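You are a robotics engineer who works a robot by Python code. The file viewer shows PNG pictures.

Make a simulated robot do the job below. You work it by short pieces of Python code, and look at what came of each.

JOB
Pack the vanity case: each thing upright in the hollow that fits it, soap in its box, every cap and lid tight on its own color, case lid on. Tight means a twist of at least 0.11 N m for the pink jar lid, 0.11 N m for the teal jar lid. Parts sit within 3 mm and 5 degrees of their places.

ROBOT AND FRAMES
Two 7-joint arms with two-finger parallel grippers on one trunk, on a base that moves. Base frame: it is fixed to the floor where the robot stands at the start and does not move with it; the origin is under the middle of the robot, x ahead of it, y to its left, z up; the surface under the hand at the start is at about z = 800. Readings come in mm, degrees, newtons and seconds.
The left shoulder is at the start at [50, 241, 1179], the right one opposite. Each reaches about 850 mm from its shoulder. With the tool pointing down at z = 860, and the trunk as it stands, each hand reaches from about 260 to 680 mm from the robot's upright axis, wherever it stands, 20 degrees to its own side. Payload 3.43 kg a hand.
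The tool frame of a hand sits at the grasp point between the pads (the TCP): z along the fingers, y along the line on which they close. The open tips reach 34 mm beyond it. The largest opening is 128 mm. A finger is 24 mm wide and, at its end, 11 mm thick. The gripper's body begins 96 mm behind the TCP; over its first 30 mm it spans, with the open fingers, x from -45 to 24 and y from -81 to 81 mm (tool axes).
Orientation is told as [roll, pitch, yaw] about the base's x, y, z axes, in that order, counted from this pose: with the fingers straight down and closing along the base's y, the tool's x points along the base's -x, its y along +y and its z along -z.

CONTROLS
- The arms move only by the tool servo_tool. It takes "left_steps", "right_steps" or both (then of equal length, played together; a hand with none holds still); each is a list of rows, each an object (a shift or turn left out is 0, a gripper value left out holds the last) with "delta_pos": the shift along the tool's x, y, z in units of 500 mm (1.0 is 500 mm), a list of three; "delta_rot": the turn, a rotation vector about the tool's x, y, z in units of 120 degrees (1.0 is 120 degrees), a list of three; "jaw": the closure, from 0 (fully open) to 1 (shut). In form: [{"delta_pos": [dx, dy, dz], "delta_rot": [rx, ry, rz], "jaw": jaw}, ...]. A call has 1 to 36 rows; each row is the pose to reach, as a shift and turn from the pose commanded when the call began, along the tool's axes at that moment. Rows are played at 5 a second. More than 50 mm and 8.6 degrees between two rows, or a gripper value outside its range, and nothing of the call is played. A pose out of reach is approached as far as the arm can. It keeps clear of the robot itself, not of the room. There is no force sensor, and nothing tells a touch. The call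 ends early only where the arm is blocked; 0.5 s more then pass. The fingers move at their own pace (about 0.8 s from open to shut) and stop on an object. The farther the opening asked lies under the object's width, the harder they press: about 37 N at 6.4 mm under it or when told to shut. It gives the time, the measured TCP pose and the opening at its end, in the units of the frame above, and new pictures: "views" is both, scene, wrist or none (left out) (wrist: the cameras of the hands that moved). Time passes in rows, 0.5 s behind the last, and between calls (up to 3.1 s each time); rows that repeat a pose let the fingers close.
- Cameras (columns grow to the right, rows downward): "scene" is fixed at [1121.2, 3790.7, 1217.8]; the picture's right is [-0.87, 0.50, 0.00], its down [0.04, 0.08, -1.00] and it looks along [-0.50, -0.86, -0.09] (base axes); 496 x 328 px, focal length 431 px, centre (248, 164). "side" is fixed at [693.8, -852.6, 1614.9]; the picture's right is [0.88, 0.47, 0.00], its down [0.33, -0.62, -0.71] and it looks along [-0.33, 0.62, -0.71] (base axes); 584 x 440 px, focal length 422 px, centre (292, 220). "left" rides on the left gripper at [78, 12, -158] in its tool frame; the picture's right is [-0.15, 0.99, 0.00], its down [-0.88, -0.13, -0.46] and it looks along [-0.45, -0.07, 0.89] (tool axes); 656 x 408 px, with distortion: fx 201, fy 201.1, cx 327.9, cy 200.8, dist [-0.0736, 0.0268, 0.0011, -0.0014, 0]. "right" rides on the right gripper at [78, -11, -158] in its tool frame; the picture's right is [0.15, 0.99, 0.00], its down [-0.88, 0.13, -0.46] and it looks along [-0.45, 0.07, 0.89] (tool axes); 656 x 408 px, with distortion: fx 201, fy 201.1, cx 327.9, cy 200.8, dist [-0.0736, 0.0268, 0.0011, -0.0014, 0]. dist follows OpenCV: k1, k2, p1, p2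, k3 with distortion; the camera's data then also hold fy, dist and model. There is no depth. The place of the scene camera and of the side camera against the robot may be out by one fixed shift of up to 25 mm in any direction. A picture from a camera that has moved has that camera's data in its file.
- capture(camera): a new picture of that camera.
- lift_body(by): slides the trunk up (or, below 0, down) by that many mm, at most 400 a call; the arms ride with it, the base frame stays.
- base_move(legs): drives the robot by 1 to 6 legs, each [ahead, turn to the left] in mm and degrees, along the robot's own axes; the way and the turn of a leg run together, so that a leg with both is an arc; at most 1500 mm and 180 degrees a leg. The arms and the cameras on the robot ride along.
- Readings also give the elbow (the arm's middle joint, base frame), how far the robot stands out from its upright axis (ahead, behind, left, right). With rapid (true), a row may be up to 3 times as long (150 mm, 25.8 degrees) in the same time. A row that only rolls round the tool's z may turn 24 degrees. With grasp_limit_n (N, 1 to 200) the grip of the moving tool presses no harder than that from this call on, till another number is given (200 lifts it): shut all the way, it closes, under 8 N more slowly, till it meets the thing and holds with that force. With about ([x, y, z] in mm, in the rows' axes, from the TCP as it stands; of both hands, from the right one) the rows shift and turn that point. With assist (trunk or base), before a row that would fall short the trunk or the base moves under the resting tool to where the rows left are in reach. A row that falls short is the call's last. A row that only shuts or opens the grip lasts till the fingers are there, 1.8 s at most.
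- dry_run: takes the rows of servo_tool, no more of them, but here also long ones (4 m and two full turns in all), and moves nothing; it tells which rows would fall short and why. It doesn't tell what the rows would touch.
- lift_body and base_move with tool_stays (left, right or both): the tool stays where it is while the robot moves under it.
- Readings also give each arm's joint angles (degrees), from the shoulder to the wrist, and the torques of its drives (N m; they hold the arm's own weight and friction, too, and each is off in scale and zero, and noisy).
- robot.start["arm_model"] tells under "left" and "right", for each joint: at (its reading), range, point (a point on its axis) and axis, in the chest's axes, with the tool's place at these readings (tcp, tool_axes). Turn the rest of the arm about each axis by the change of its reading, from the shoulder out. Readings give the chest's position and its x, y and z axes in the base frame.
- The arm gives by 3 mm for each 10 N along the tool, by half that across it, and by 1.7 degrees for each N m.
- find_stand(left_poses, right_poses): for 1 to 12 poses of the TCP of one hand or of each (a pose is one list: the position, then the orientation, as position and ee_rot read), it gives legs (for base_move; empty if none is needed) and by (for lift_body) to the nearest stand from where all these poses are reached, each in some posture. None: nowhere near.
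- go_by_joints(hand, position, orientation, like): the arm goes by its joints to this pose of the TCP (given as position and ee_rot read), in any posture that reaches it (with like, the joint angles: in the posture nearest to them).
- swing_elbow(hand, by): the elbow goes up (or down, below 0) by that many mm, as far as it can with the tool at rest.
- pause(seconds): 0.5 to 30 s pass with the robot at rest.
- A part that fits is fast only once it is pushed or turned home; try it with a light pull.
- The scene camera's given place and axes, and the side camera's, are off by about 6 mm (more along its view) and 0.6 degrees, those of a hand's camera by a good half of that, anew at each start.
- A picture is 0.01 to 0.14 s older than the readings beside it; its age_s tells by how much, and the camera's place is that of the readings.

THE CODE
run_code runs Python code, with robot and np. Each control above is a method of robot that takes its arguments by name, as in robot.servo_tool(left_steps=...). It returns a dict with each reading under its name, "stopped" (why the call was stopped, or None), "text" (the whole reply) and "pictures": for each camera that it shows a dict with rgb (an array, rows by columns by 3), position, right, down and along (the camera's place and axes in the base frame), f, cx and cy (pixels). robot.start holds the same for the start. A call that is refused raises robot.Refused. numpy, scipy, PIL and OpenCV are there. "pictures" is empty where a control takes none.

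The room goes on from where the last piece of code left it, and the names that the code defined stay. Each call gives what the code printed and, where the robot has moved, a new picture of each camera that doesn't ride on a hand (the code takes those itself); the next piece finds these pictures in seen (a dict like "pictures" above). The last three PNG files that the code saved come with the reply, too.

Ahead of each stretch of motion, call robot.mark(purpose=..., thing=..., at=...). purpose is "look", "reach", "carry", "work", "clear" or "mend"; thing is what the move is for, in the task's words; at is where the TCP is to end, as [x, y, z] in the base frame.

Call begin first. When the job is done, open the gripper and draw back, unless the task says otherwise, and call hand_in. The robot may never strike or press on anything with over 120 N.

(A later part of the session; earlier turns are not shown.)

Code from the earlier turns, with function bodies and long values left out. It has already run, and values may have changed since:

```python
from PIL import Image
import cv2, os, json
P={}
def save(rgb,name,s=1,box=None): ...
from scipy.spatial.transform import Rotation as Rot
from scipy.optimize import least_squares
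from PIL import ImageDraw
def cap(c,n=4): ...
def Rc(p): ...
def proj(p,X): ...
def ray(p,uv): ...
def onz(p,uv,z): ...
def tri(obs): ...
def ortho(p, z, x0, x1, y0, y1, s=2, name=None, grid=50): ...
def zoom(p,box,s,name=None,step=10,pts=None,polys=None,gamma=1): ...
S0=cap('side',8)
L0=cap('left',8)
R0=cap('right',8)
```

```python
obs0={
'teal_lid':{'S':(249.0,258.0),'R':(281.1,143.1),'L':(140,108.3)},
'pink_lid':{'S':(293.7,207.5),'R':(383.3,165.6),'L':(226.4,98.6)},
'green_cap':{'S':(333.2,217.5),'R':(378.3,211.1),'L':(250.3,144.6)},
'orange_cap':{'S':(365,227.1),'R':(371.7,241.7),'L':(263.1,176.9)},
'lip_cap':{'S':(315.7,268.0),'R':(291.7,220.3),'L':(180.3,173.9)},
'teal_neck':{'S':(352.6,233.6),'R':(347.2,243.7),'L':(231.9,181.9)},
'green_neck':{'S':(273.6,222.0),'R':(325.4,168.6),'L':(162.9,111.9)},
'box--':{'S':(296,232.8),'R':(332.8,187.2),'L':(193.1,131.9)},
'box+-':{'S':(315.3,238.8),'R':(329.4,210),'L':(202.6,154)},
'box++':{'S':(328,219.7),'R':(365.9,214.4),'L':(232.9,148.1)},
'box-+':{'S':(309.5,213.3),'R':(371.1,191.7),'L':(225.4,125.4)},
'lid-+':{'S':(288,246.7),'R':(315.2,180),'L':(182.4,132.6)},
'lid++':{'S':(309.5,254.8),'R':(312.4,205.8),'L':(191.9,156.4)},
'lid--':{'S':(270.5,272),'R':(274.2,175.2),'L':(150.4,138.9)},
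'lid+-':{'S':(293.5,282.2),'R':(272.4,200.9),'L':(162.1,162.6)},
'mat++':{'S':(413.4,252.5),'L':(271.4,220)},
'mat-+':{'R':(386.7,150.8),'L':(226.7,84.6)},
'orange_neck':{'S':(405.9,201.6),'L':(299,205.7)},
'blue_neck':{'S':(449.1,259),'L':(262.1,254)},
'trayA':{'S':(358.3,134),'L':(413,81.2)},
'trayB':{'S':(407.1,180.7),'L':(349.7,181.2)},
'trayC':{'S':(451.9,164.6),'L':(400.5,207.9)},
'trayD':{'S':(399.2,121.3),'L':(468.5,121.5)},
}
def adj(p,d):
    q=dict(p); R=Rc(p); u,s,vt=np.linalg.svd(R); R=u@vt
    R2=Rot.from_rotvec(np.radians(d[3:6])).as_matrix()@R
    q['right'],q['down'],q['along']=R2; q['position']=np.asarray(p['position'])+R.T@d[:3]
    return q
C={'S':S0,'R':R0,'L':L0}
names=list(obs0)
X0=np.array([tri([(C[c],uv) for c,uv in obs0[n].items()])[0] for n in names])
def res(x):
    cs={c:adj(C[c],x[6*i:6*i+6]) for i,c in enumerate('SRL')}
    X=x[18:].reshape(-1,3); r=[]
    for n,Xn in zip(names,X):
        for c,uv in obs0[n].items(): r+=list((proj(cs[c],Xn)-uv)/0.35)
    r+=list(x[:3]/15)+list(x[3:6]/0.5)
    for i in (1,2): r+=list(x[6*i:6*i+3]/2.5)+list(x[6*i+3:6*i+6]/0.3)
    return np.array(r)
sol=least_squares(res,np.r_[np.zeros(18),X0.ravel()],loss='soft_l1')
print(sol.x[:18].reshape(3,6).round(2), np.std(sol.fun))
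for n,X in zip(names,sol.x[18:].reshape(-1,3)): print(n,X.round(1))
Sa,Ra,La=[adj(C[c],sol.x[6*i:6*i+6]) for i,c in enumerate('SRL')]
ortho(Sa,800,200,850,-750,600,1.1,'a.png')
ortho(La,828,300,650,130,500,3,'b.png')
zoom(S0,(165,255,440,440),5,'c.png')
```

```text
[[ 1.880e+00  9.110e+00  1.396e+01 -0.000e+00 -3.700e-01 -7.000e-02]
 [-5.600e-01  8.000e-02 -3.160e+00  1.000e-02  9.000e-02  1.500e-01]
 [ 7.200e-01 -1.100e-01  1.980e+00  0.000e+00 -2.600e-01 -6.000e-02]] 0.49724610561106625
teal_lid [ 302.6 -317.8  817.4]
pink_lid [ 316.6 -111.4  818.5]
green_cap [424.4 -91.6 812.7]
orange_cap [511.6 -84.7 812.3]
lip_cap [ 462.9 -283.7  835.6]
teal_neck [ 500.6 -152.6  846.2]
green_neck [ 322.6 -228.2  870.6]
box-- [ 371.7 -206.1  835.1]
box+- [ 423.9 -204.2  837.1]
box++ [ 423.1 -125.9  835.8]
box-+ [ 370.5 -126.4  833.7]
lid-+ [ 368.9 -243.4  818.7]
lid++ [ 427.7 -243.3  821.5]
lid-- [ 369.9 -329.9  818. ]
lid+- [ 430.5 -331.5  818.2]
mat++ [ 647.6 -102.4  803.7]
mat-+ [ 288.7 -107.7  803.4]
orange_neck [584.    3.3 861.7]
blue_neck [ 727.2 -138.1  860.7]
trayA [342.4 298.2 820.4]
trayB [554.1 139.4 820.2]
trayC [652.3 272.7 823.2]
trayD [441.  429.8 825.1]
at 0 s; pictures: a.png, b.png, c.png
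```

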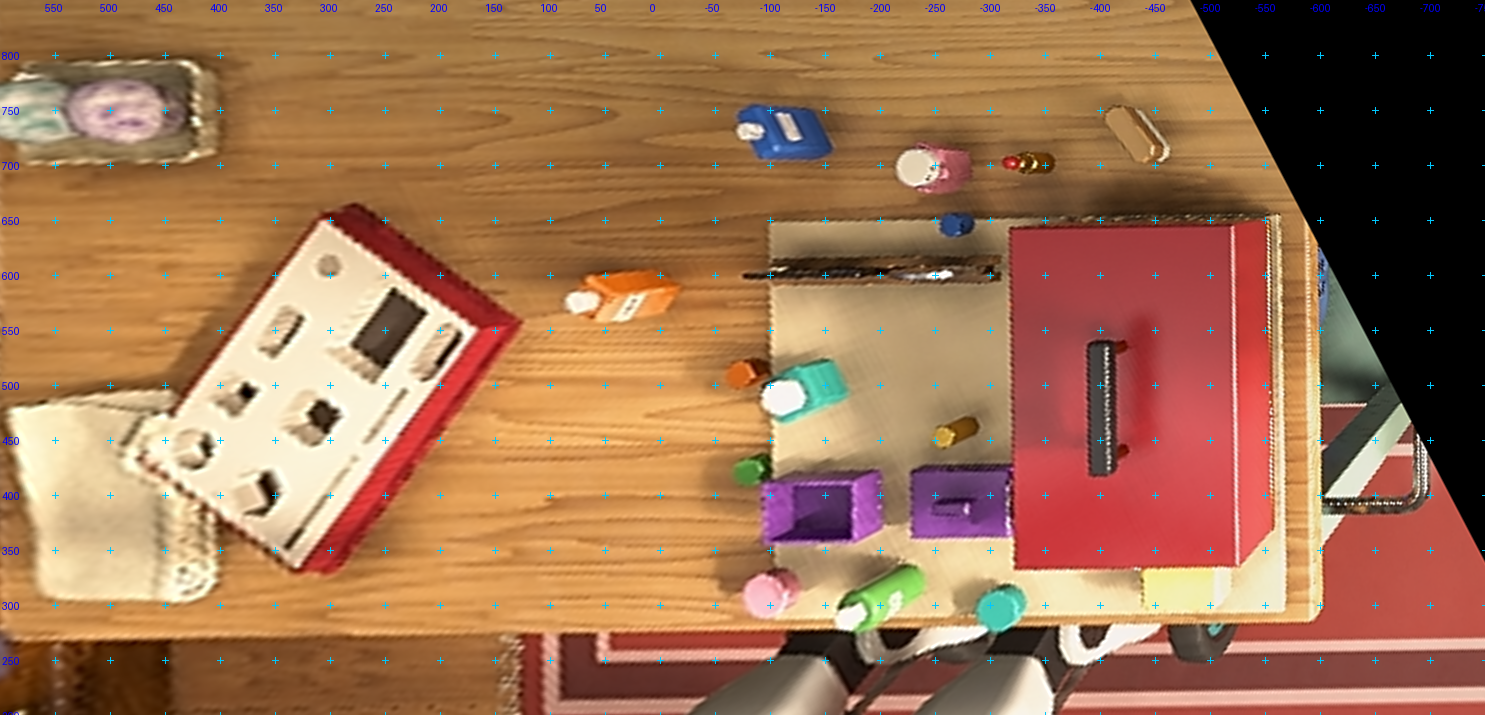

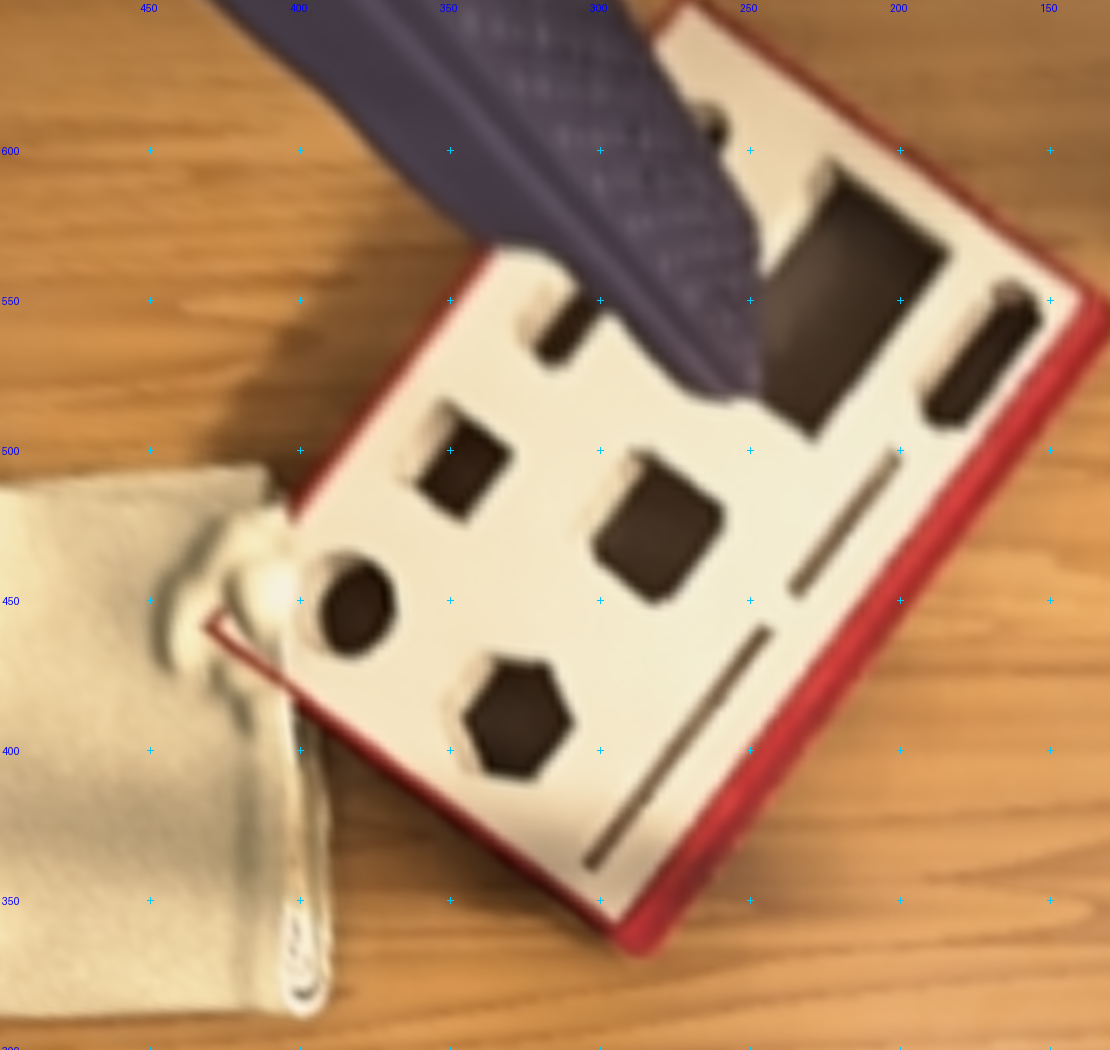

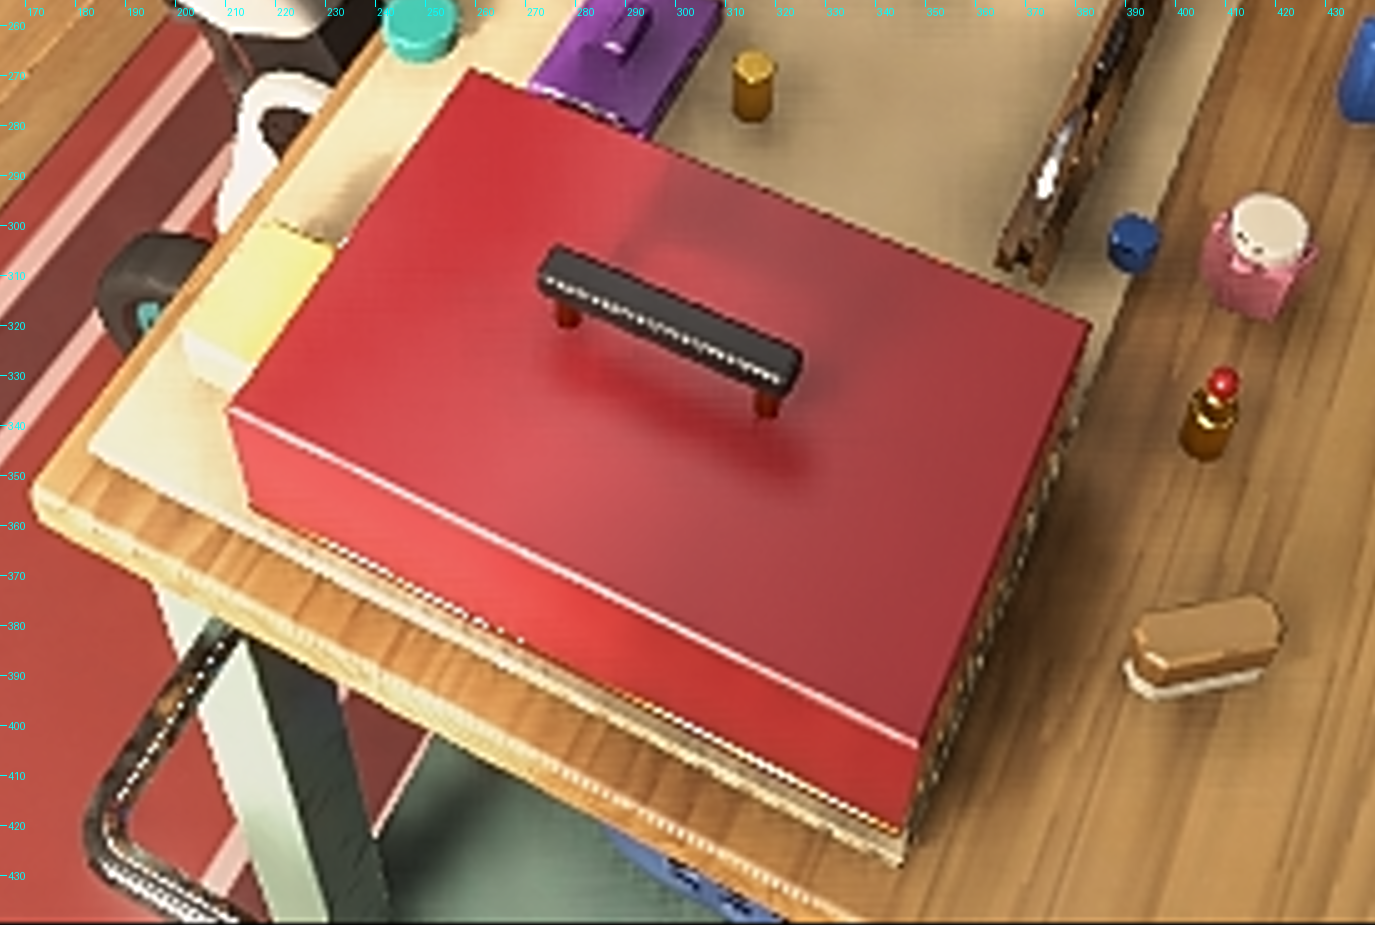

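```python
zoom(R0,(130,100,290,260),8,'a.png')
SC0=cap('scene',8)
zoom(SC0,(20,70,200,300),5,'b.png',step=20,gamma=0.8)
zoom(S0,(150,60,310,330),5,'c.png',gamma=0.8)
```

```text
at 0 s; pictures: a.png, b.png, c.png
```

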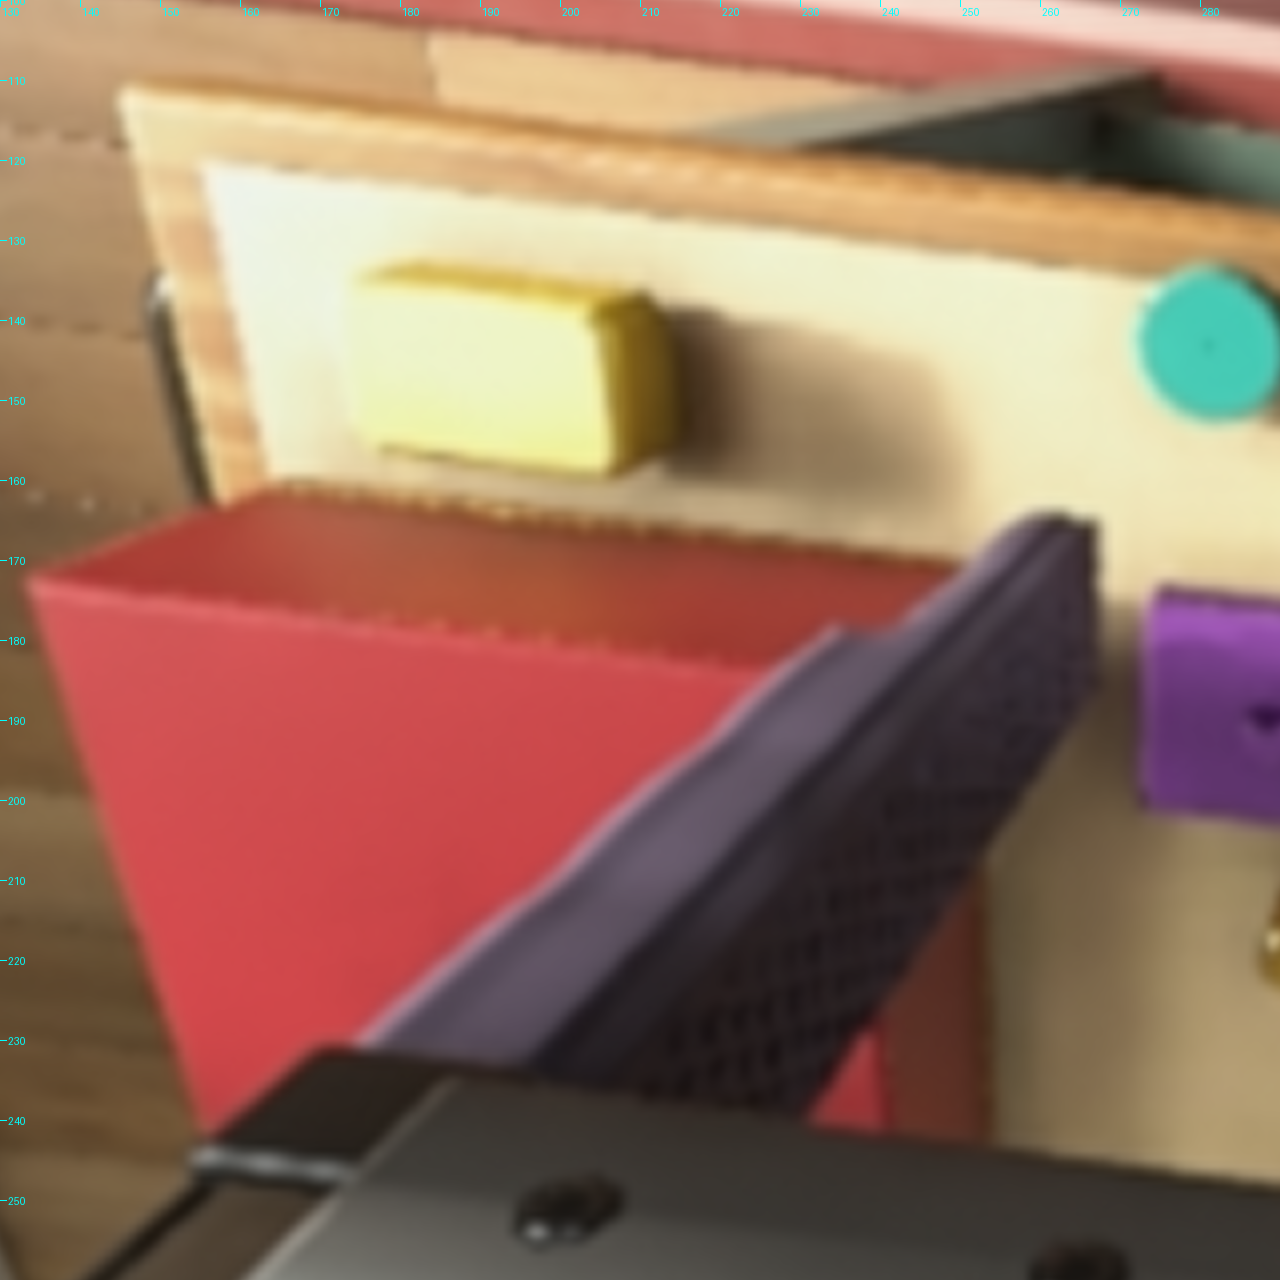

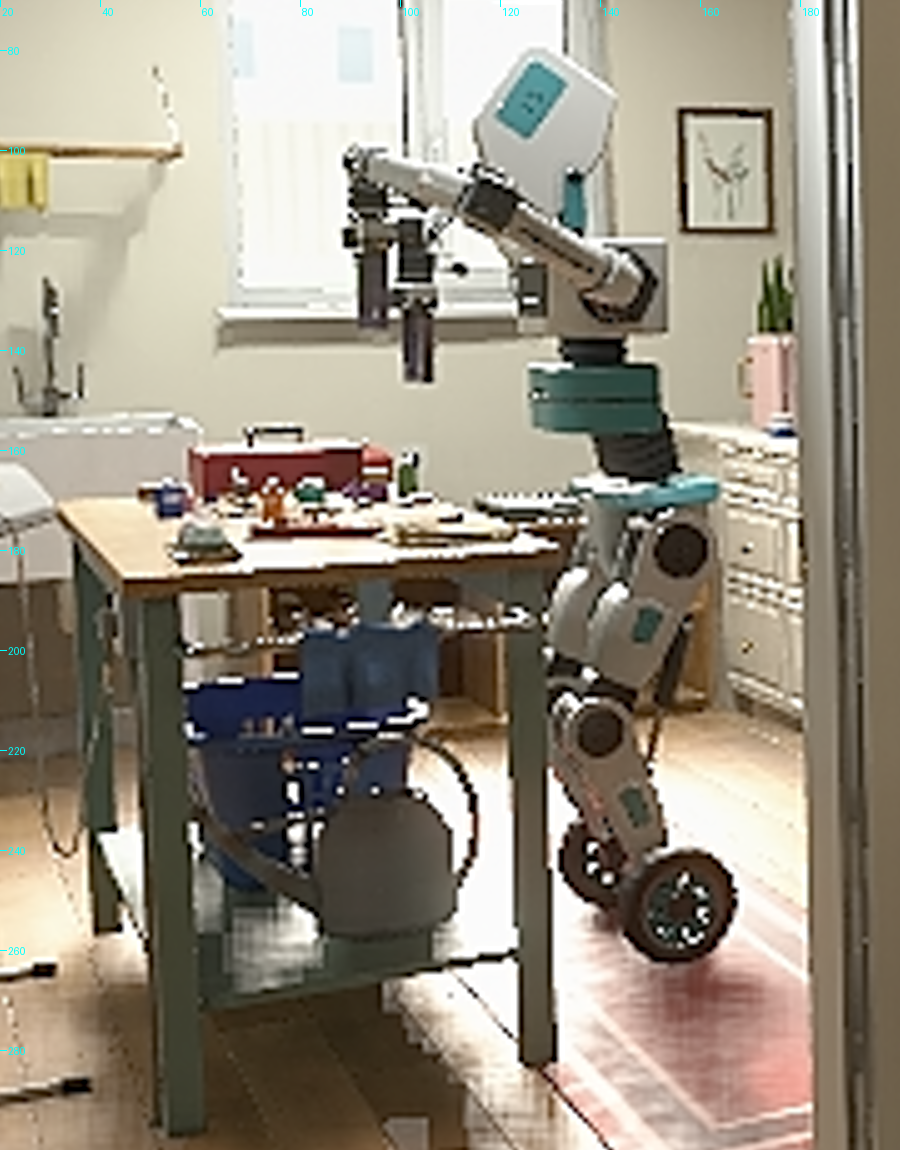

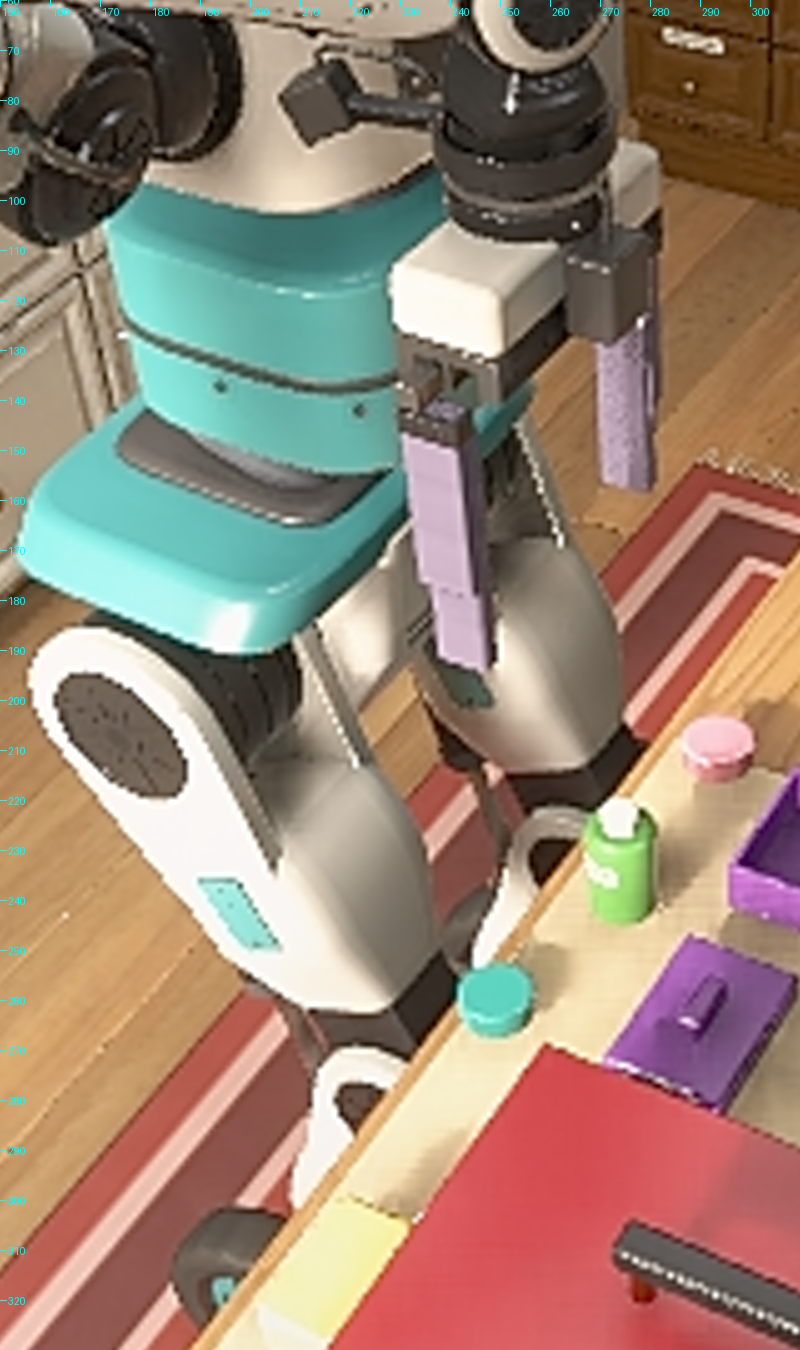

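```python
print('kneeR',tri([(Ra,(364,89)),(La,(252.5,54))]))
print('kneeL',tri([(Ra,(434,102.5)),(La,(324,41.5))]))
print('wheelR',onz(Ra,(347,43),110))
print('soap', tri([(Ra,(204,139)),(Sa,(218.5,300))]), tri([(Ra,(173.5,135)),(Sa,(201,323))]), onz(Ra,(206.5,159.3),826),onz(Ra,(176,156),826))
print('caselid --',tri([(Ra,(133.5,172)),(Sa,(210.8,336.5)),(La,(22,162))]))
print('caselid -+',tri([(Sa,(259,268.5)),(La,(105,148))]))
print('caselid ++',tri([(Sa,(383.3,319.8)),(La,(168.5,246.5))]))
print('caselid +-',onz(Sa,(349,404.5),885))
print('handle',tri([(Sa,(275.5,307)),(La,(79,199))]),tri([(Sa,(323,328)),(La,(109,233))]))
AM=robot.start['arm_model']
def fk(h,q):
    m=AM[h]; T=np.eye(4); pts=[]
    for i in range(7):
        a=np.array(m['axis'][i]);a=a/np.linalg.norm(a);p=np.array(m['point'][i])
        pts.append(T[:3,:3]@p+T[:3,3])
        R=Rot.from_rotvec(a*np.radians(q[i]-m['at'][i])).as_matrix()
        Ti=np.eye(4);Ti[:3,:3]=R;Ti[:3,3]=p-R@p;T=T@Ti
    return T[:3,:3]@np.array(m['tcp'])+T[:3,3], T[:3,:3]@np.array(m['tool_axes']).T, np.array(pts)
for h in ('left','right'):
    pts=fk(h,AM[h]['at'])[2]; print(h,np.linalg.norm(pts[3]-pts[1]),np.linalg.norm(pts[5]-pts[3]))
    q=np.array(AM[h]['at']); 
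    for e in (2,10,20,30,45,144):
        q[3]=e; pts=fk(h,q)[2]; print(e,np.linalg.norm(pts[5]-pts[1]).round(1),end='; ')
    print()
r=robot.dry_run(left_steps=[{'delta_pos':[-0.3,-0.2,0.5],'delta_rot':[0,0,-0.5]}]); print(r)
```

```text
kneeR (array([ 165.2817466 , -127.87873972,  464.70122972]), [array([-0.4,  0.6]), array([ 0. , -0.7])])
kneeL (array([163.91420714, 127.33034219, 447.55373544]), [array([-0.4,  0.5]), array([ 0.1, -0.6])])
wheelR [ -32.86083583 -189.74764649  110.        ]
soap (array([ 312.07215507, -459.01990895,  831.60624531]), [array([0.6, 0.8]), array([-0.8,  0. ])]) (array([ 311.8895561 , -520.28803869,  827.8153638 ]), [array([0. , 0.1]), array([-0.1, -0. ])]) [ 352.08238338 -462.97744857  826.        ] [ 353.53488643 -524.39325438  826.        ]
caselid -- (array([ 374.33882742, -561.03238668,  886.06181892]), [array([1. , 1.6]), array([-0.3,  0.5]), array([-1.6, -1.2])])
caselid -+ (array([ 370.70004324, -378.4621912 ,  885.19665346]), [array([-0.1, -0. ]), array([0.1, 0.1])])
caselid ++ (array([ 646.34060007, -377.04862193,  886.80688001]), [array([-1.3,  0. ]), array([0.6, 0.7])])
caselid +- [ 650.74230092 -555.75415488  885.        ]
handle (array([ 462.82886031, -467.08034438,  921.87747648]), [array([0.4, 0.1]), array([-0.4, -0.2])]) (array([ 559.47323235, -465.48861966,  920.70270163]), [array([-0., -0.]), array([0., 0.])])
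left 310.62189233857936 300.6349613734238
2 610.5; 10 611.1; 20 607.6; 30 599.6; 45 578.9; 144 226.9; 
right 310.68780149854615 300.62203844695085
2 610.6; 10 611.2; 20 607.7; 30 599.6; 45 578.9; 144 226.8; 
{'stopped': None, 'text': 'every row is in reach', 'every row is in reach': '', 'pictures': {}}
at 0 s; pictures: scene, side
```

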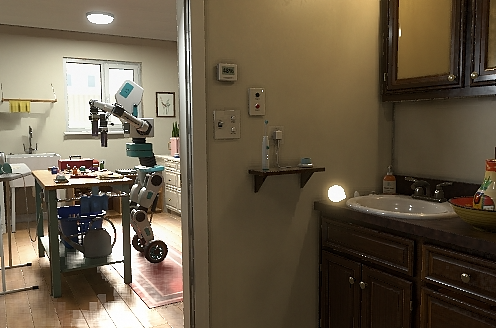

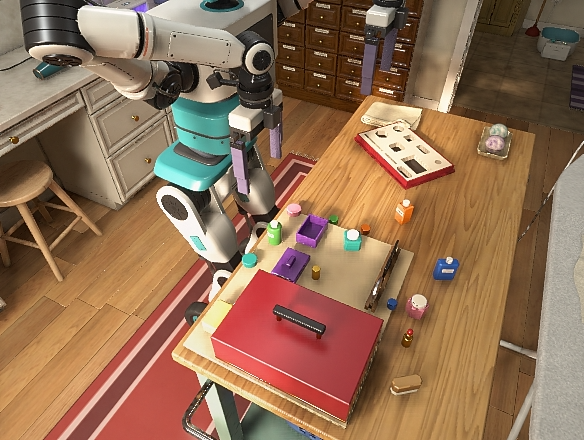

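```python
for n,uv,z in [('or near top',(404.4,208.7),850),('or right top',(413.5,205.6),850),('or left top',(398.1,202.9),850),('or near bot',(401,224.3),800),('or left bot',(394.5,218.5),800),('or right bot',(409.5,220.5),800),
  ('teal bot L',(343.8,250.3),802),('teal bot R',(359,250.3),802),('blue bot L',(433,278),800),('blue bot R',(451.5,279.5),800),
  ('pink neck',(419,299.3),845),('lip',(409.6,331),845),('lipbase',(405.6,343),800),('bluecap',(391.9,301.5),815),('brush',(406,381.5),825),('brushL',(392,384),825),('brushR',(421,379),825)]:
    print(n,onz(Sa,uv,z).round(1))
for uv,z in [((292.3,205),850),((303.5,210.5),850),((309,197),800),((299.5,188.5),800)]: print('L',onz(La,uv,z).round(1))

R0m=np.diag([-1.,1,-1])
def Rtool(rpy): return Rot.from_euler('xyz',rpy,degrees=True).as_matrix()@R0m
def Ryaw(y): return Rtool([0,0,y])
def rpy_of(R): return Rot.from_matrix(R@R0m.T).as_euler('xyz',degrees=True)
ST=dict(robot.start)
CMD={}
def sync(h,yaw_hint=None):
    r=np.array(ST[h+'_ee_rot'],float); y=r[2]
    if yaw_hint is not None: y+=360*np.round((yaw_hint-y)/360)
    CMD[h]=dict(p=np.array(ST[h+'_position'],float),R=Rtool(r),yaw=y,w=CMD.get(h,{}).get('w',128.))
sync('left');sync('right')
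def show(h=None):
    for k in (['left','right'] if h is None else [h]):
        print(k,'pos',ST[k+'_position'],'rot',ST[k+'_ee_rot'],'w',ST[k+'_gripper_width'],'| cmd',CMD[k]['p'].round(1),round(CMD[k]['yaw'],1),'\n   q',ST[k+'_joint angles'],'tau',ST[k+'_joint torques'])
    print('t',ST['time'],'stopped',ST['stopped'],'base',ST['robot x, y, heading'],'chest',ST['chest position'])
def plan(h,wps,v=42.,wmax=8.0,blend=25.,ease=True):
    """wps: list of (x,y,z,yaw,width); corners rounded; returns array of rows (x,y,z,yaw,width)"""
    c=CMD[h]; W=[np.r_[c['p'],c['yaw'],c['w']]]
    for w in wps:
        w=list(w)+[None]*(5-len(w)); W.append(np.array([W[-1][i] if w[i] is None else w[i] for i in range(5)],float))
    W=np.array(W); sc=np.array([1,1,1,v/wmax,0.0])
    def L(a,b): d=(b-a); return max(np.linalg.norm(d[:3]),abs(d[3])*sc[3],1e-6)
    pts=[W[0]]
    for i in range(1,len(W)-1):
        la,lb=L(W[i-1],W[i]),L(W[i],W[i+1]); bl=blend[i-1] if hasattr(blend,'__len__') else blend
        a=W[i]+(W[i-1]-W[i])*min(.5,bl/la); b=W[i]+(W[i+1]-W[i])*min(.5,bl/lb)
        for t in np.linspace(0,1,12): pts.append((1-t)**2*a+2*t*(1-t)*W[i]+t*t*b)
    pts.append(W[-1]); pts=np.array(pts)
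    s=np.r_[0,np.cumsum([L(pts[i],pts[i+1]) for i in range(len(pts)-1)])]; T=s[-1]
    if ease:
        n=int(np.ceil(T/v))
        while True:
            k=np.arange(1,n+1); prof=np.minimum(np.minimum(k/2.5,(n+1-k)/3.5),1.0)
            if prof.sum()*v>=T: break
            n+=1
        ss=np.cumsum(prof)/prof.sum()*T
    else:
        n=max(1,int(np.ceil(T/v))); ss=np.arange(1,n+1)/n*T
    return np.stack([np.interp(ss,s,pts[:,j]) for j in range(5)],1)
def to_steps(h,rows):
    c=CMD[h]; out=[]
    for r in rows:
        R=Ryaw(r[3]) if len(r)<7 else Rot.from_rotvec(np.radians([r[5],r[6],0])).as_matrix()@Ryaw(r[3])
        rv=Rot.from_matrix(c['R'].T@R).as_rotvec()
        dy=-np.radians(r[3]-c['yaw'])
        if abs(dy)>3.0 and abs(rv[2]-dy)>3:   # keep the long way round
            n=np.linalg.norm(rv); rv=rv/n*(n-2*np.pi)
        out.append({'delta_pos':(c['R'].T@(np.array(r[:3])-c['p'])/500).tolist(),'delta_rot':(np.degrees(rv)/120).tolist(),'jaw':float(np.clip(1-r[4]/128,0,1))})
    return out,R
LOG=[]
def play(rows,dry=False,**kw):
    """rows: {hand: array}"""
    global ST
    n=max(len(r) for r in rows.values())
    rows={h:np.vstack([r]+[r[-1:]]*(n-len(r))) for h,r in rows.items()}
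    if dry:
        idx=np.unique(np.linspace(0,n-1,min(n,36)).round().astype(int))
        r=robot.dry_run(**{h+'_steps':to_steps(h,rr[idx])[0] for h,rr in rows.items()}); print(n,'rows:',r['text']); return r
    assert n<=36,n
    a={};Rs={}
    for h,rr in rows.items(): a[h+'_steps'],Rs[h]=to_steps(h,rr)
    r=robot.servo_tool(**a,**kw); ST=r
    for h,rr in rows.items():
        CMD[h]=dict(p=rr[-1,:3].copy(),R=Rs[h],yaw=rr[-1,3],w=rr[-1,4])
    if r['stopped']: print('STOPPED',r['stopped'],r['text'])
    LOG.append(({h:dict(CMD[h]) for h in rows},{k:v for k,v in r.items() if k not in('pictures','text')}))
    return r
def go(h,wps,dry=False,v=42.,wmax=8.,blend=25.,ease=True,**kw): return play({h:plan(h,wps,v,wmax,blend,ease)},dry,**kw)
def jaw(h,w,**kw):
    c=CMD[h]; return play({h:np.array([np.r_[c['p'],c['yaw'],w]])},**kw)
# reach test of the second stand, by carrying the targets into the present one
def rel(p,yaw,base):
    R=Rot.from_euler('z',-base[2],degrees=True).as_matrix(); return list(R@(np.array(p,float)-[base[0],base[1],0])), yaw-base[2]
def test(h,p,yaw,base):
    q,y=rel(p,yaw,base); r=robot.find_stand(**{h+'_poses':[q+[0,0,(y+180)%360-180]]}); return r['text']
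for n,p,y in [('teal lid',(303,-318,838),120),('green',(323,-228,860),90),('teal jar',(500,-152,850),30),('round',(450,385,870),143)]:
    print(n,test('left',p,y,(20,-3,-15)))
for n,p,y in [('brush',(730,-445,838),-135),('boxlid',(399,-287,855),-90),('soap',(332,-491,850),-180),('hex',(411,328,860),-127),('lipst',(608,265,860),-37),('case',(510,-467,945),-180),('case2',(497,285,1050),-37)]:
    print(n,test('right',p,y,(20,-3,45)))
```

```text
or near top [586.9 -11.4 850. ]
or right top [604.4  11.1 850. ]
or left top [565.7   2.4 850. ]
or near bot [589.6 -18.4 800. ]
or left bot [567.5  -5.4 800. ]
or right bot [605.5   6.1 800. ]
teal bot L [ 490.9 -175.5  802. ]
teal bot R [ 524.4 -157.8  802. ]
blue bot L [ 709.9 -155.5  800. ]
blue bot R [ 749.6 -139.6  800. ]
pink neck [ 696.9 -264.7  845. ]
lip [ 701. -348.  845.]
lipbase [ 702.1 -349.3  800. ]
bluecap [ 645.7 -275.1  815. ]
brush [ 725.9 -441.8  825. ]
brushL [ 704.1 -458.6  825. ]
brushR [ 749.5 -423.9  825. ]
L [585.4 -16.3 850. ]
L [605.8   9.2 850. ]
L [592.6  22.4 800. ]
L [563.1   1.3 800. ]
teal lid legs: [[0.0, -90.0], [150.0, 0.0], [0.0, 90.0]]
by: 0.0
green legs: []
by: 0.0
teal jar legs: [[0.0, -15.0]]
by: 0.0
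round legs: []
by: 0.0
brush legs: [[0.0, -90.0], [150.0, 0.0], [0.0, 90.0]]
by: 0.0
boxlid legs: []
by: 0.0
soap legs: []
by: 0.0
hex legs: [[0.0, -90.0], [-75.0, 0.0], [0.0, 90.0]]
by: 0.0
lipst legs: [[0.0, 30.0]]
by: 0.0
case legs: []
by: 0.0
case2 legs: [[0.0, 15.0]]
by: 0.0
at 0 s; pictures: scene, side
```

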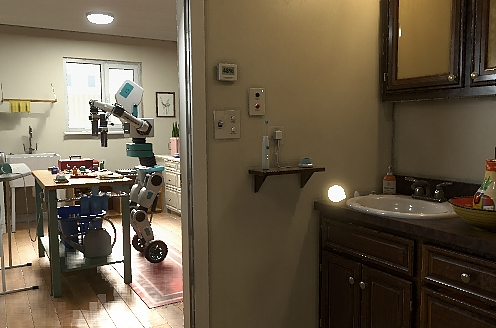

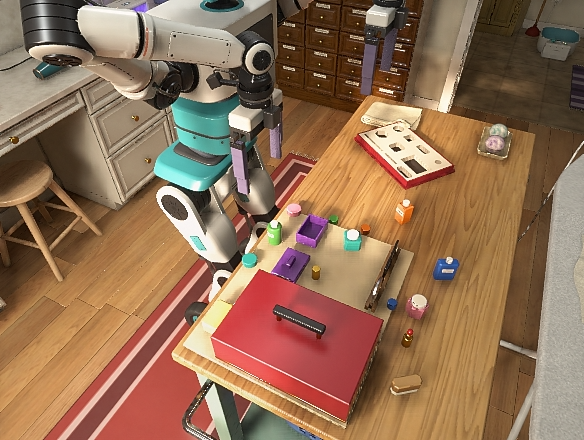

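```python
def dtest(h,p,yaw,base,via=None):
    q,y=rel(p,yaw,base)
    wp=[(*rel(a[:3],a[3],base)[0],rel(a[:3],a[3],base)[1]) for a in (via or [])]
    rows=plan(h,wp+[(q[0],q[1],max(q[2],980),y),(*q,y)])
    idx=np.unique(np.linspace(0,len(rows)-1,min(len(rows),36)).round().astype(int))
    return robot.dry_run(**{h+'_steps':to_steps(h,rows[idx])[0]})['text'],len(idx)
for n,p,y in [('teal lid',(303,-318,838),120),('teal jar',(500,-152,850),30),('teal jar',(500,-152,850),120),('round',(450,385,870),143),('orange',(584,3,870),53)]:
    print(n,y,dtest('left',p,y,(20,-3,-15)))
for n,p,y in [('brush',(730,-445,838),-135),('boxlid',(399,-287,855),-90),('soap',(332,-491,850),-180),('hex',(411,328,860),-127),('hex',(411,328,860),-37),('lipst',(608,265,860),-37),('lipst',(608,265,860),-127),('case',(510,-467,945),-180),('case2',(497,285,1050),-37),('case2',(497,285,1050),-217)]:
    print(n,y,dtest('right',p,y,(20,-3,45)))
```

```text
teal lid 120 ("left hand would fall short: row 16, 17, 18, 19, 20, 21, 22, 23 (row 16: the arm would meet the robot's body; short by 22.0 mm and 8.0 degrees; no clear posture reaches the last pose from here; it does with the tool turned by [-30.0, 0.0, 0.0] degrees about the base axes; with assist the robot looks for a place from which the rows are in reach)", 23)
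teal jar 30 ('every row is in reach', 11)
teal jar 120 ('every row is in reach', 22)
round 143 ('every row is in reach', 25)
orange 53 ('every row is in reach', 14)
brush -135 ('every row is in reach', 28)
boxlid -90 ('right hand would fall short: row 4, 5, 6, 7, 8, 9, 10, 11, 12, 13, 14, 15, 16, 17, 18, 19, 20, 21, 22 (row 4: joint 4 at its end (1 is at the shoulder); short by 5.0 mm and 1.0 degrees; another posture of the arm reaches the last pose; with assist the robot looks for a place from which the rows are in reach)', 22)
soap -180 ('right hand would fall short: row 4, 5, 6, 7, 8, 9, 10, 11, 12, 13, 14, 15, 16, 17, 18, 19, 20, 21, 22, 23, 24, 25, 26, 27, 28, 29, 30, 31, 32, 33, 34 (row 4: joint 4 at its end (1 is at the shoulder); short by 8.0 mm and 3.0 degrees; another posture of the arm reaches the last pose; with assist the robot looks for a place from which the rows are in reach)', 34)
hex -127 ('right hand would fall short: row 14, 15, 16, 17, 18, 19, 20, 21, 22, 23, 24, 25, 26, 27 (row 14: joint 1, 2 at its end (1 is at the shoulder); short by 5.0 mm and 2.0 degrees; another posture of the arm reaches the last pose; with assist the robot looks for a place from which the rows are in reach)', 27)
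hex -37 ('right hand would fall short: row 7, 8, 9, 10, 11, 12, 13, 14, 15 (row 7: joint 1, 2 at its end (1 is at the shoulder); short by 6.0 mm and 1.0 degrees; another posture of the arm reaches the last pose; with assist the robot looks for a place from which the rows are in reach)', 15)
lipst -37 ('right hand would fall short: row 10, 11, 12, 13, 14, 15 (row 10: joint 1, 2 at its end (1 is at the shoulder); short by 29.0 mm and 7.0 degrees; another posture of the arm reaches the last pose; with assist the robot looks for a place from which the rows are in reach)', 15)
lipst -127 ('right hand would fall short: row 20, 21, 22, 23, 24, 25, 26, 27 (row 20: joint 1, 2 at its end (1 is at the shoulder); short by 17.0 mm and 8.0 degrees; another posture of the arm reaches the last pose; with assist the robot looks for a place from which the rows are in reach)', 27)
case -180 ('right hand would fall short: row 7, 8, 9, 10, 11 (row 7: joint 4 at its end (1 is at the shoulder); short by 19.0 mm and 8.0 degrees; another posture of the arm reaches the last pose; with assist the robot looks for a place from which the rows are in reach)', 31)
case2 -37 ('right hand would fall short: row 10, 11, 12, 13 (row 10: joint 1, 2 at its end (1 is at the shoulder); short by 21.0 mm and 6.0 degrees; another posture of the arm reaches the last pose; with assist the robot looks for a place from which the rows are in reach)', 13)
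case2 -217 ('right hand would fall short: row 27, 28, 29, 30, 31, 32, 33, 34, 35 (row 27: joint 1, 2 at its end (1 is at the shoulder); short by 6.0 mm and 4.0 degrees; another posture of the arm reaches the last pose; with assist the robot looks for a place from which the rows are in reach)', 35)
at 0 s; pictures: scene, side
```

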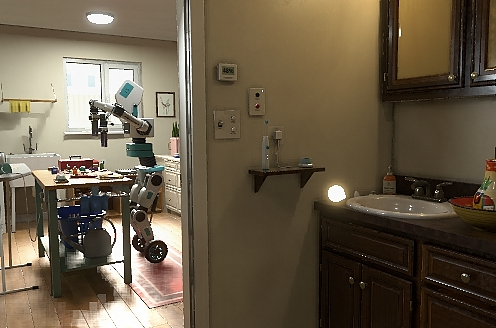

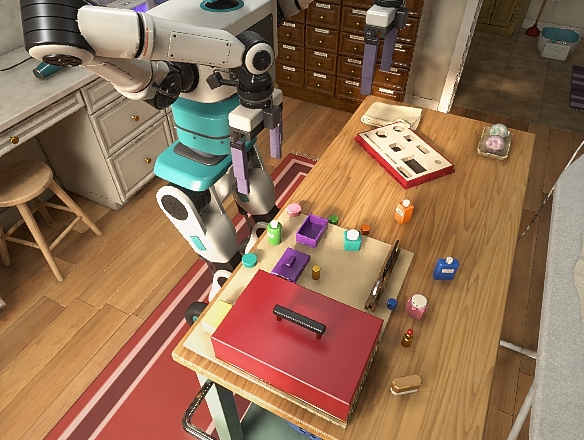

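```python
def ik(h,p_rel,R,q0,elbow=None,we=0.02):
    rg=np.array(AM[h]['range'])
    def f(q):
        p,Rq,pts=fk(h,q)
        r=list(p-p_rel)+list(200*Rot.from_matrix(R.T@Rq).as_rotvec())+list(0.01*(q-q0))
        if elbow is not None: r+=list(we*(pts[3]-elbow))
        return np.array(r)
    s=least_squares(f,np.clip(q0,rg[:,0]+1,rg[:,1]-1),bounds=(rg[:,0],rg[:,1]))
    p,Rq,pts=fk(h,s.x); return s.x,np.linalg.norm(p-p_rel),pts
print(fk('right',AM['left']['at'])[0], fk('right',AM['left']['at'])[2][3])
for el in [(200,-380,230),(150,-480,150),(280,-300,180)]:
    q,e,pts=ik('right',np.array([380,-540,1040-1178.3]),Ryaw(-200),np.array([130,40,-90,80,-64,80,0.]),np.array(el))
    print(q.round(1),round(e,2),pts[3].round(0))
for b in [(0,0,0)]:
  for n,p,y in [('green',(323,-228,865),100),('box',(397,-165,845),90),('box',(397,-165,845),180),('teal jar',(500,-152,850),118),('orange',(584,3,870),53),('orange',(584,3,870),143)]:
    print(n,y,dtest('left',p,y,b))
for b in [(25,8,-25),(25,8,-30),(25,8,-35)]:
  for n,p,y in [('teal lid',(303,-318,838),120),('teal lid',(303,-318,838),200),('lip cap',(463,-284,850),120),('hex',(411,328,870),200),('round',(450,385,900),143)]:
    print(b,n,y,dtest('left',p,y,b)[0][:200])
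```

```text
[429.79914353 -96.78495037 -27.57199926] [ 302.40858926 -359.78782861  136.86218288]
[ 157.7   82.4 -147.    91.   -82.7  100.4   25.2] 0.16 [  85. -547.   41.]
[ 157.7   82.5 -147.    91.1  -82.7  100.4   25.2] 0.09 [  85. -547.   41.]
[ 157.7   82.4 -147.    91.   -82.7  100.4   25.2] 0.16 [  85. -547.   42.]
green 100 ("left hand would fall short: row 12, 13, 14, 15, 16, 17, 18 (row 12: the arm would meet the robot's body; short by 28.0 mm and 8.0 degrees; no clear posture reaches the last pose from here; it does with the tool turned by [-25.0, 17.0, 0.0] degrees about the base axes; with assist the robot looks for a place from which the rows are in reach)", 18)
box 90 ("left hand would fall short: row 16 (row 16: the arm would meet the robot's body; short by 19.0 mm and 0.0 degrees; the last pose is in reach with the trunk moved by -50.0 mm; with assist the robot looks for a place from which the rows are in reach)", 17)
box 180 ("left hand would fall short: row 24, 26, 27, 28 (row 24: the arm would meet the robot's body; short by 16.0 mm and 3.0 degrees; the last pose is in reach with the trunk moved by -50.0 mm; with assist the robot looks for a place from which the rows are in reach)", 28)
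teal jar 118 ("left hand would fall short: row 15, 16, 17, 18, 19, 20 (row 15: the arm would meet the robot's body; short by 20.0 mm and 8.0 degrees; no clear posture reaches the last pose from here; it does with the base 100.0 mm ahead and 0.0 to the left; it does with the tool turned by [-4.0, -14.0, 0.0] degrees about the base axes; with assist the robot looks for a place from which the rows are in reach)", 20)
orange 53 ('every row is in reach', 12)
orange 143 ('every row is in reach', 23)
(25, 8, -25) teal lid 120 left hand would fall short: row 19, 20, 21, 22, 23, 24 (row 19: the arm would meet the robot's body; short by 9.0 mm and 4.0 degrees; no clear posture reaches the last pose from here; it does with the
(25, 8, -25) teal lid 200 left hand would fall short: row 28, 29, 30, 31, 32, 33, 34 (row 28: the arm would meet the robot's body; short by 11.0 mm and 7.0 degrees; no clear posture reaches the last pose from here; it does wit
(25, 8, -25) lip cap 120 every row is in reach
(25, 8, -25) hex 200 every row is in reach
(25, 8, -25) round 143 every row is in reach
(25, 8, -30) teal lid 120 every row is in reach
(25, 8, -30) teal lid 200 every row is in reach
(25, 8, -30) lip cap 120 every row is in reach
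(25, 8, -30) hex 200 every row is in reach
(25, 8, -30) round 143 every row is in reach
(25, 8, -35) teal lid 120 every row is in reach
(25, 8, -35) teal lid 200 every row is in reach
(25, 8, -35) lip cap 120 every row is in reach
(25, 8, -35) hex 200 every row is in reach
(25, 8, -35) round 143 every row is in reach
at 0 s; pictures: scene, side
```

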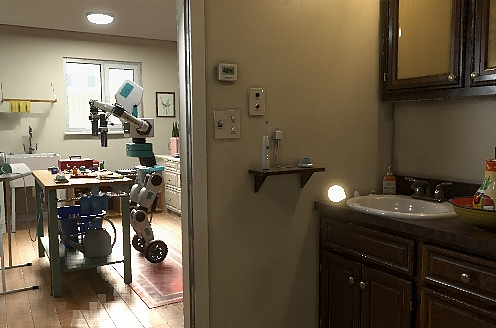

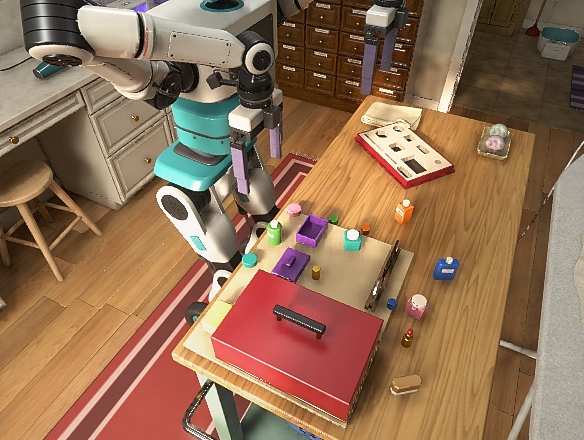

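```python
for q0 in ([95,85,-90,90,-85,90,20.],[80,85,-75,90,-85,90,20.]):
    q,e,pts=ik('right',np.array([380,-540,1030-1178.3]),Ryaw(-200),np.array(q0))
    print(q.round(1),round(e,2),pts[3].round(0))
for b in [(35,-6,-15),(35,-6,-20),(35,-6,-25)]:
  for n,p,y in [('green',(323,-228,865),100),('box',(397,-165,845),90),('teal jar',(500,-152,850),118),('orange',(584,3,870),53),('round',(450,385,870),143),('or hol',(497,350,870),53),('box hol',(550,222,850),53)]:
    print(b,n,y,dtest('left',p,y,b)[0][:120])
```

```text
[100.9  86.1 -85.7  91.7 -88.8 105.1  25.8] 0.0 [  90. -549.    9.]
[ 86.5  85.9 -70.4  91.7 -89.8 106.1  25.8] 0.0 [  91. -549.    4.]
(35, -6, -15) green 100 left hand would fall short: row 15, 16, 17, 18, 19 (row 15: the arm would meet the other arm; short by 6.0 mm and 2.0 de
(35, -6, -15) box 90 every row is in reach
(35, -6, -15) teal jar 118 every row is in reach
(35, -6, -15) orange 53 every row is in reach
(35, -6, -15) round 143 every row is in reach
(35, -6, -15) or hol 53 every row is in reach
(35, -6, -15) box hol 53 every row is in reach
(35, -6, -20) green 100 every row is in reach
(35, -6, -20) box 90 every row is in reach
(35, -6, -20) teal jar 118 every row is in reach
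(35, -6, -20) orange 53 every row is in reach
(35, -6, -20) round 143 every row is in reach
(35, -6, -20) or hol 53 every row is in reach
(35, -6, -20) box hol 53 every row is in reach
(35, -6, -25) green 100 every row is in reach
(35, -6, -25) box 90 every row is in reach
(35, -6, -25) teal jar 118 every row is in reach
(35, -6, -25) orange 53 every row is in reach
(35, -6, -25) round 143 every row is in reach
(35, -6, -25) or hol 53 every row is in reach
(35, -6, -25) box hol 53 every row is in reach
at 0 s; pictures: scene, side
```

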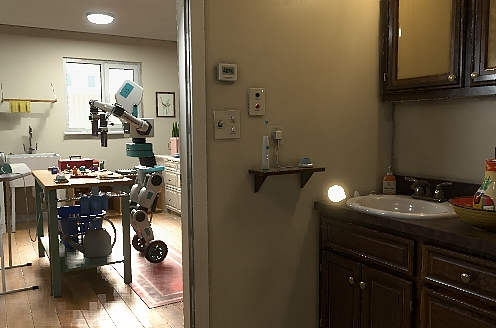

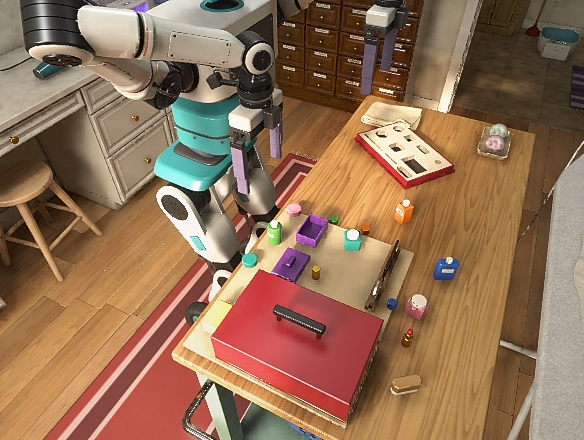

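```python
robot.mark(purpose='reach',thing='orange bottle',at=[585,-3,870])
ST=robot.base_move(legs=[[36,-20]]); print(ST['text'])
sync('left',-20);sync('right',-20)
robot.mark(purpose='clear',thing='right hand, out of the way of the left',at=[207,-643,1050])
ST=robot.go_by_joints(hand='right',position=[207,-643,1050],orientation=[0,0,140],like=[95,86,-80,92,-89,105,26])
print(ST['text'])
sync('right',-220)
show()
```

```text
time: 5.6
left_position: [470.2, -45.5, 1150.2]
left_ee_rot: [0.0, -0.1, -18.0]
left_gripper_width: 128.2
left_joint angles: [118.4, 26.2, -89.6, 90.9, -63.9, 102.1, -112.3]
left_joint torques: [12.04, 0.25, 5.46, -2.26, 0.04, -0.06, -0.08]
left_elbow: [431.8, 243.0, 1316.6]
right_position: [239.4, -312.7, 1048.3]
right_ee_rot: [0.2, 0.0, -17.9]
right_gripper_width: 128.0
right_joint angles: [-18.4, 131.5, 35.2, 136.1, -54.4, 69.6, -120.9]
right_joint torques: [6.7, 3.87, 3.86, -3.57, 0.04, 0.08, 0.04]
right_elbow: [13.0, -490.8, 1376.9]
trunk travel left (down, up): [-350.0, 51.0]
robot x, y, heading: [30.4, -6.5, -17.7]
stands out: [475.0, 280.0, 419.0, 536.0]
chest position: [30.8, -4.3, 1178.3]
chest axes: [[0.9512, -0.3087, 0.0], [0.3087, 0.9512, 0.0], [0.0, 0.0, 1.0]]
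stopped in leg 1: the robot was blocked (the scanner: something stands in the base's way); the commanded pose is now the measured one
time: 9.8
left_position: [470.2, -45.4, 1150.1]
left_ee_rot: [0.0, -0.1, -18.0]
left_gripper_width: 128.2
left_joint angles: [118.2, 26.3, -89.7, 91.2, -64.0, 101.8, -112.2]
left_joint torques: [12.45, -0.29, 5.7, -2.4, 0.13, -0.03, -0.1]
left_elbow: [430.8, 245.0, 1316.9]
right_position: [207.6, -643.9, 1050.6]
right_ee_rot: [-0.2, 0.0, 140.0]
right_gripper_width: 128.0
right_joint angles: [71.7, 87.5, -51.7, 91.2, -90.3, 109.9, 25.5]
right_joint torques: [7.14, 4.09, 6.05, 0.3, 0.06, -0.06, -0.01]
right_elbow: [-61.9, -552.7, 1184.8]
trunk travel left (down, up): [-350.0, 51.0]
robot x, y, heading: [30.4, -6.5, -17.7]
stands out: [475.0, 280.0, 419.0, 633.0]
chest position: [31.6, -4.7, 1180.2]
chest axes: [[0.9512, -0.3087, 0.0], [0.3087, 0.9512, 0.0], [0.0, 0.0, 1.0]]
left pos [470.2, -45.4, 1150.1] rot [0.0, -0.1, -18.0] w 128.2 | cmd [ 470.2  -45.5 1150.2] -18.0 
   q [118.2, 26.3, -89.7, 91.2, -64.0, 101.8, -112.2] tau [12.45, -0.29, 5.7, -2.4, 0.13, -0.03, -0.1]
right pos [207.6, -643.9, 1050.6] rot [-0.2, 0.0, 140.0] w 128.0 | cmd [ 207.6 -643.9 1050.6] -220.0 
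   q [71.7, 87.5, -51.7, 91.2, -90.3, 109.9, 25.5] tau [7.14, 4.09, 6.05, 0.3, 0.06, -0.06, -0.01]
t 9.8 stopped None base [30.4, -6.5, -17.7] chest [31.6, -4.7, 1180.2]
at 10 s; pictures: scene, side
```

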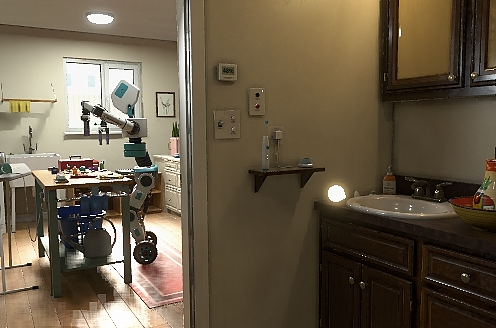

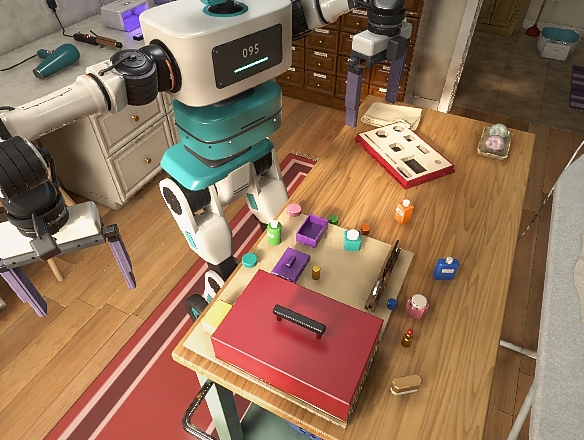

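```python
V={'left':[],'right':[]}
def snap(h,n=5):
    p=cap(h,n); p['tcp']=np.array(ST[h+'_position'],float); p['rpy']=np.array(ST[h+'_ee_rot'],float); p['w']=ST[h+'_gripper_width']; p['h']=h; p['cmd']=dict(CMD[h]); p['t']=ST['time']
    V[h].append(p); return p
for p,h in ((L0,'left'),(R0,'right')):
    p['tcp']=np.array(robot.start[h+'_position'],float); p['rpy']=np.array(robot.start[h+'_ee_rot'],float); p['w']=128; p['h']=h; V[h].append(p)
L1=snap('left');R1=snap('right')
robot.mark(purpose='reach',thing='orange bottle',at=[585,-3,925])
go('left',[(585,-3,990,45,70),(585,-3,925,53,60)],blend=80,dry=True)
go('left',[(585,-3,990,45,70),(585,-3,925,53,60)],blend=80)
show('left')
L2=snap('left')
save(L1['rgb'],'a.png',2);save(R1['rgb'],'b.png',2);save(L2['rgb'],'c.png',2)
```

```text
12 rows: every row is in reach
left pos [582.3, -1.4, 924.2] rot [0.1, -0.1, 53.1] w 60.0 | cmd [585.  -3. 925.] 53.0 
   q [99.0, 31.6, -107.6, 84.1, -80.9, 78.3, -58.5] tau [14.71, -0.64, 5.92, -1.1, 0.08, -0.03, -0.06]
t 13.1 stopped None base [30.4, -6.5, -17.7] chest [30.4, -3.4, 1181.6]
at 13 s; pictures: scene, side, a.png, b.png, c.png
```

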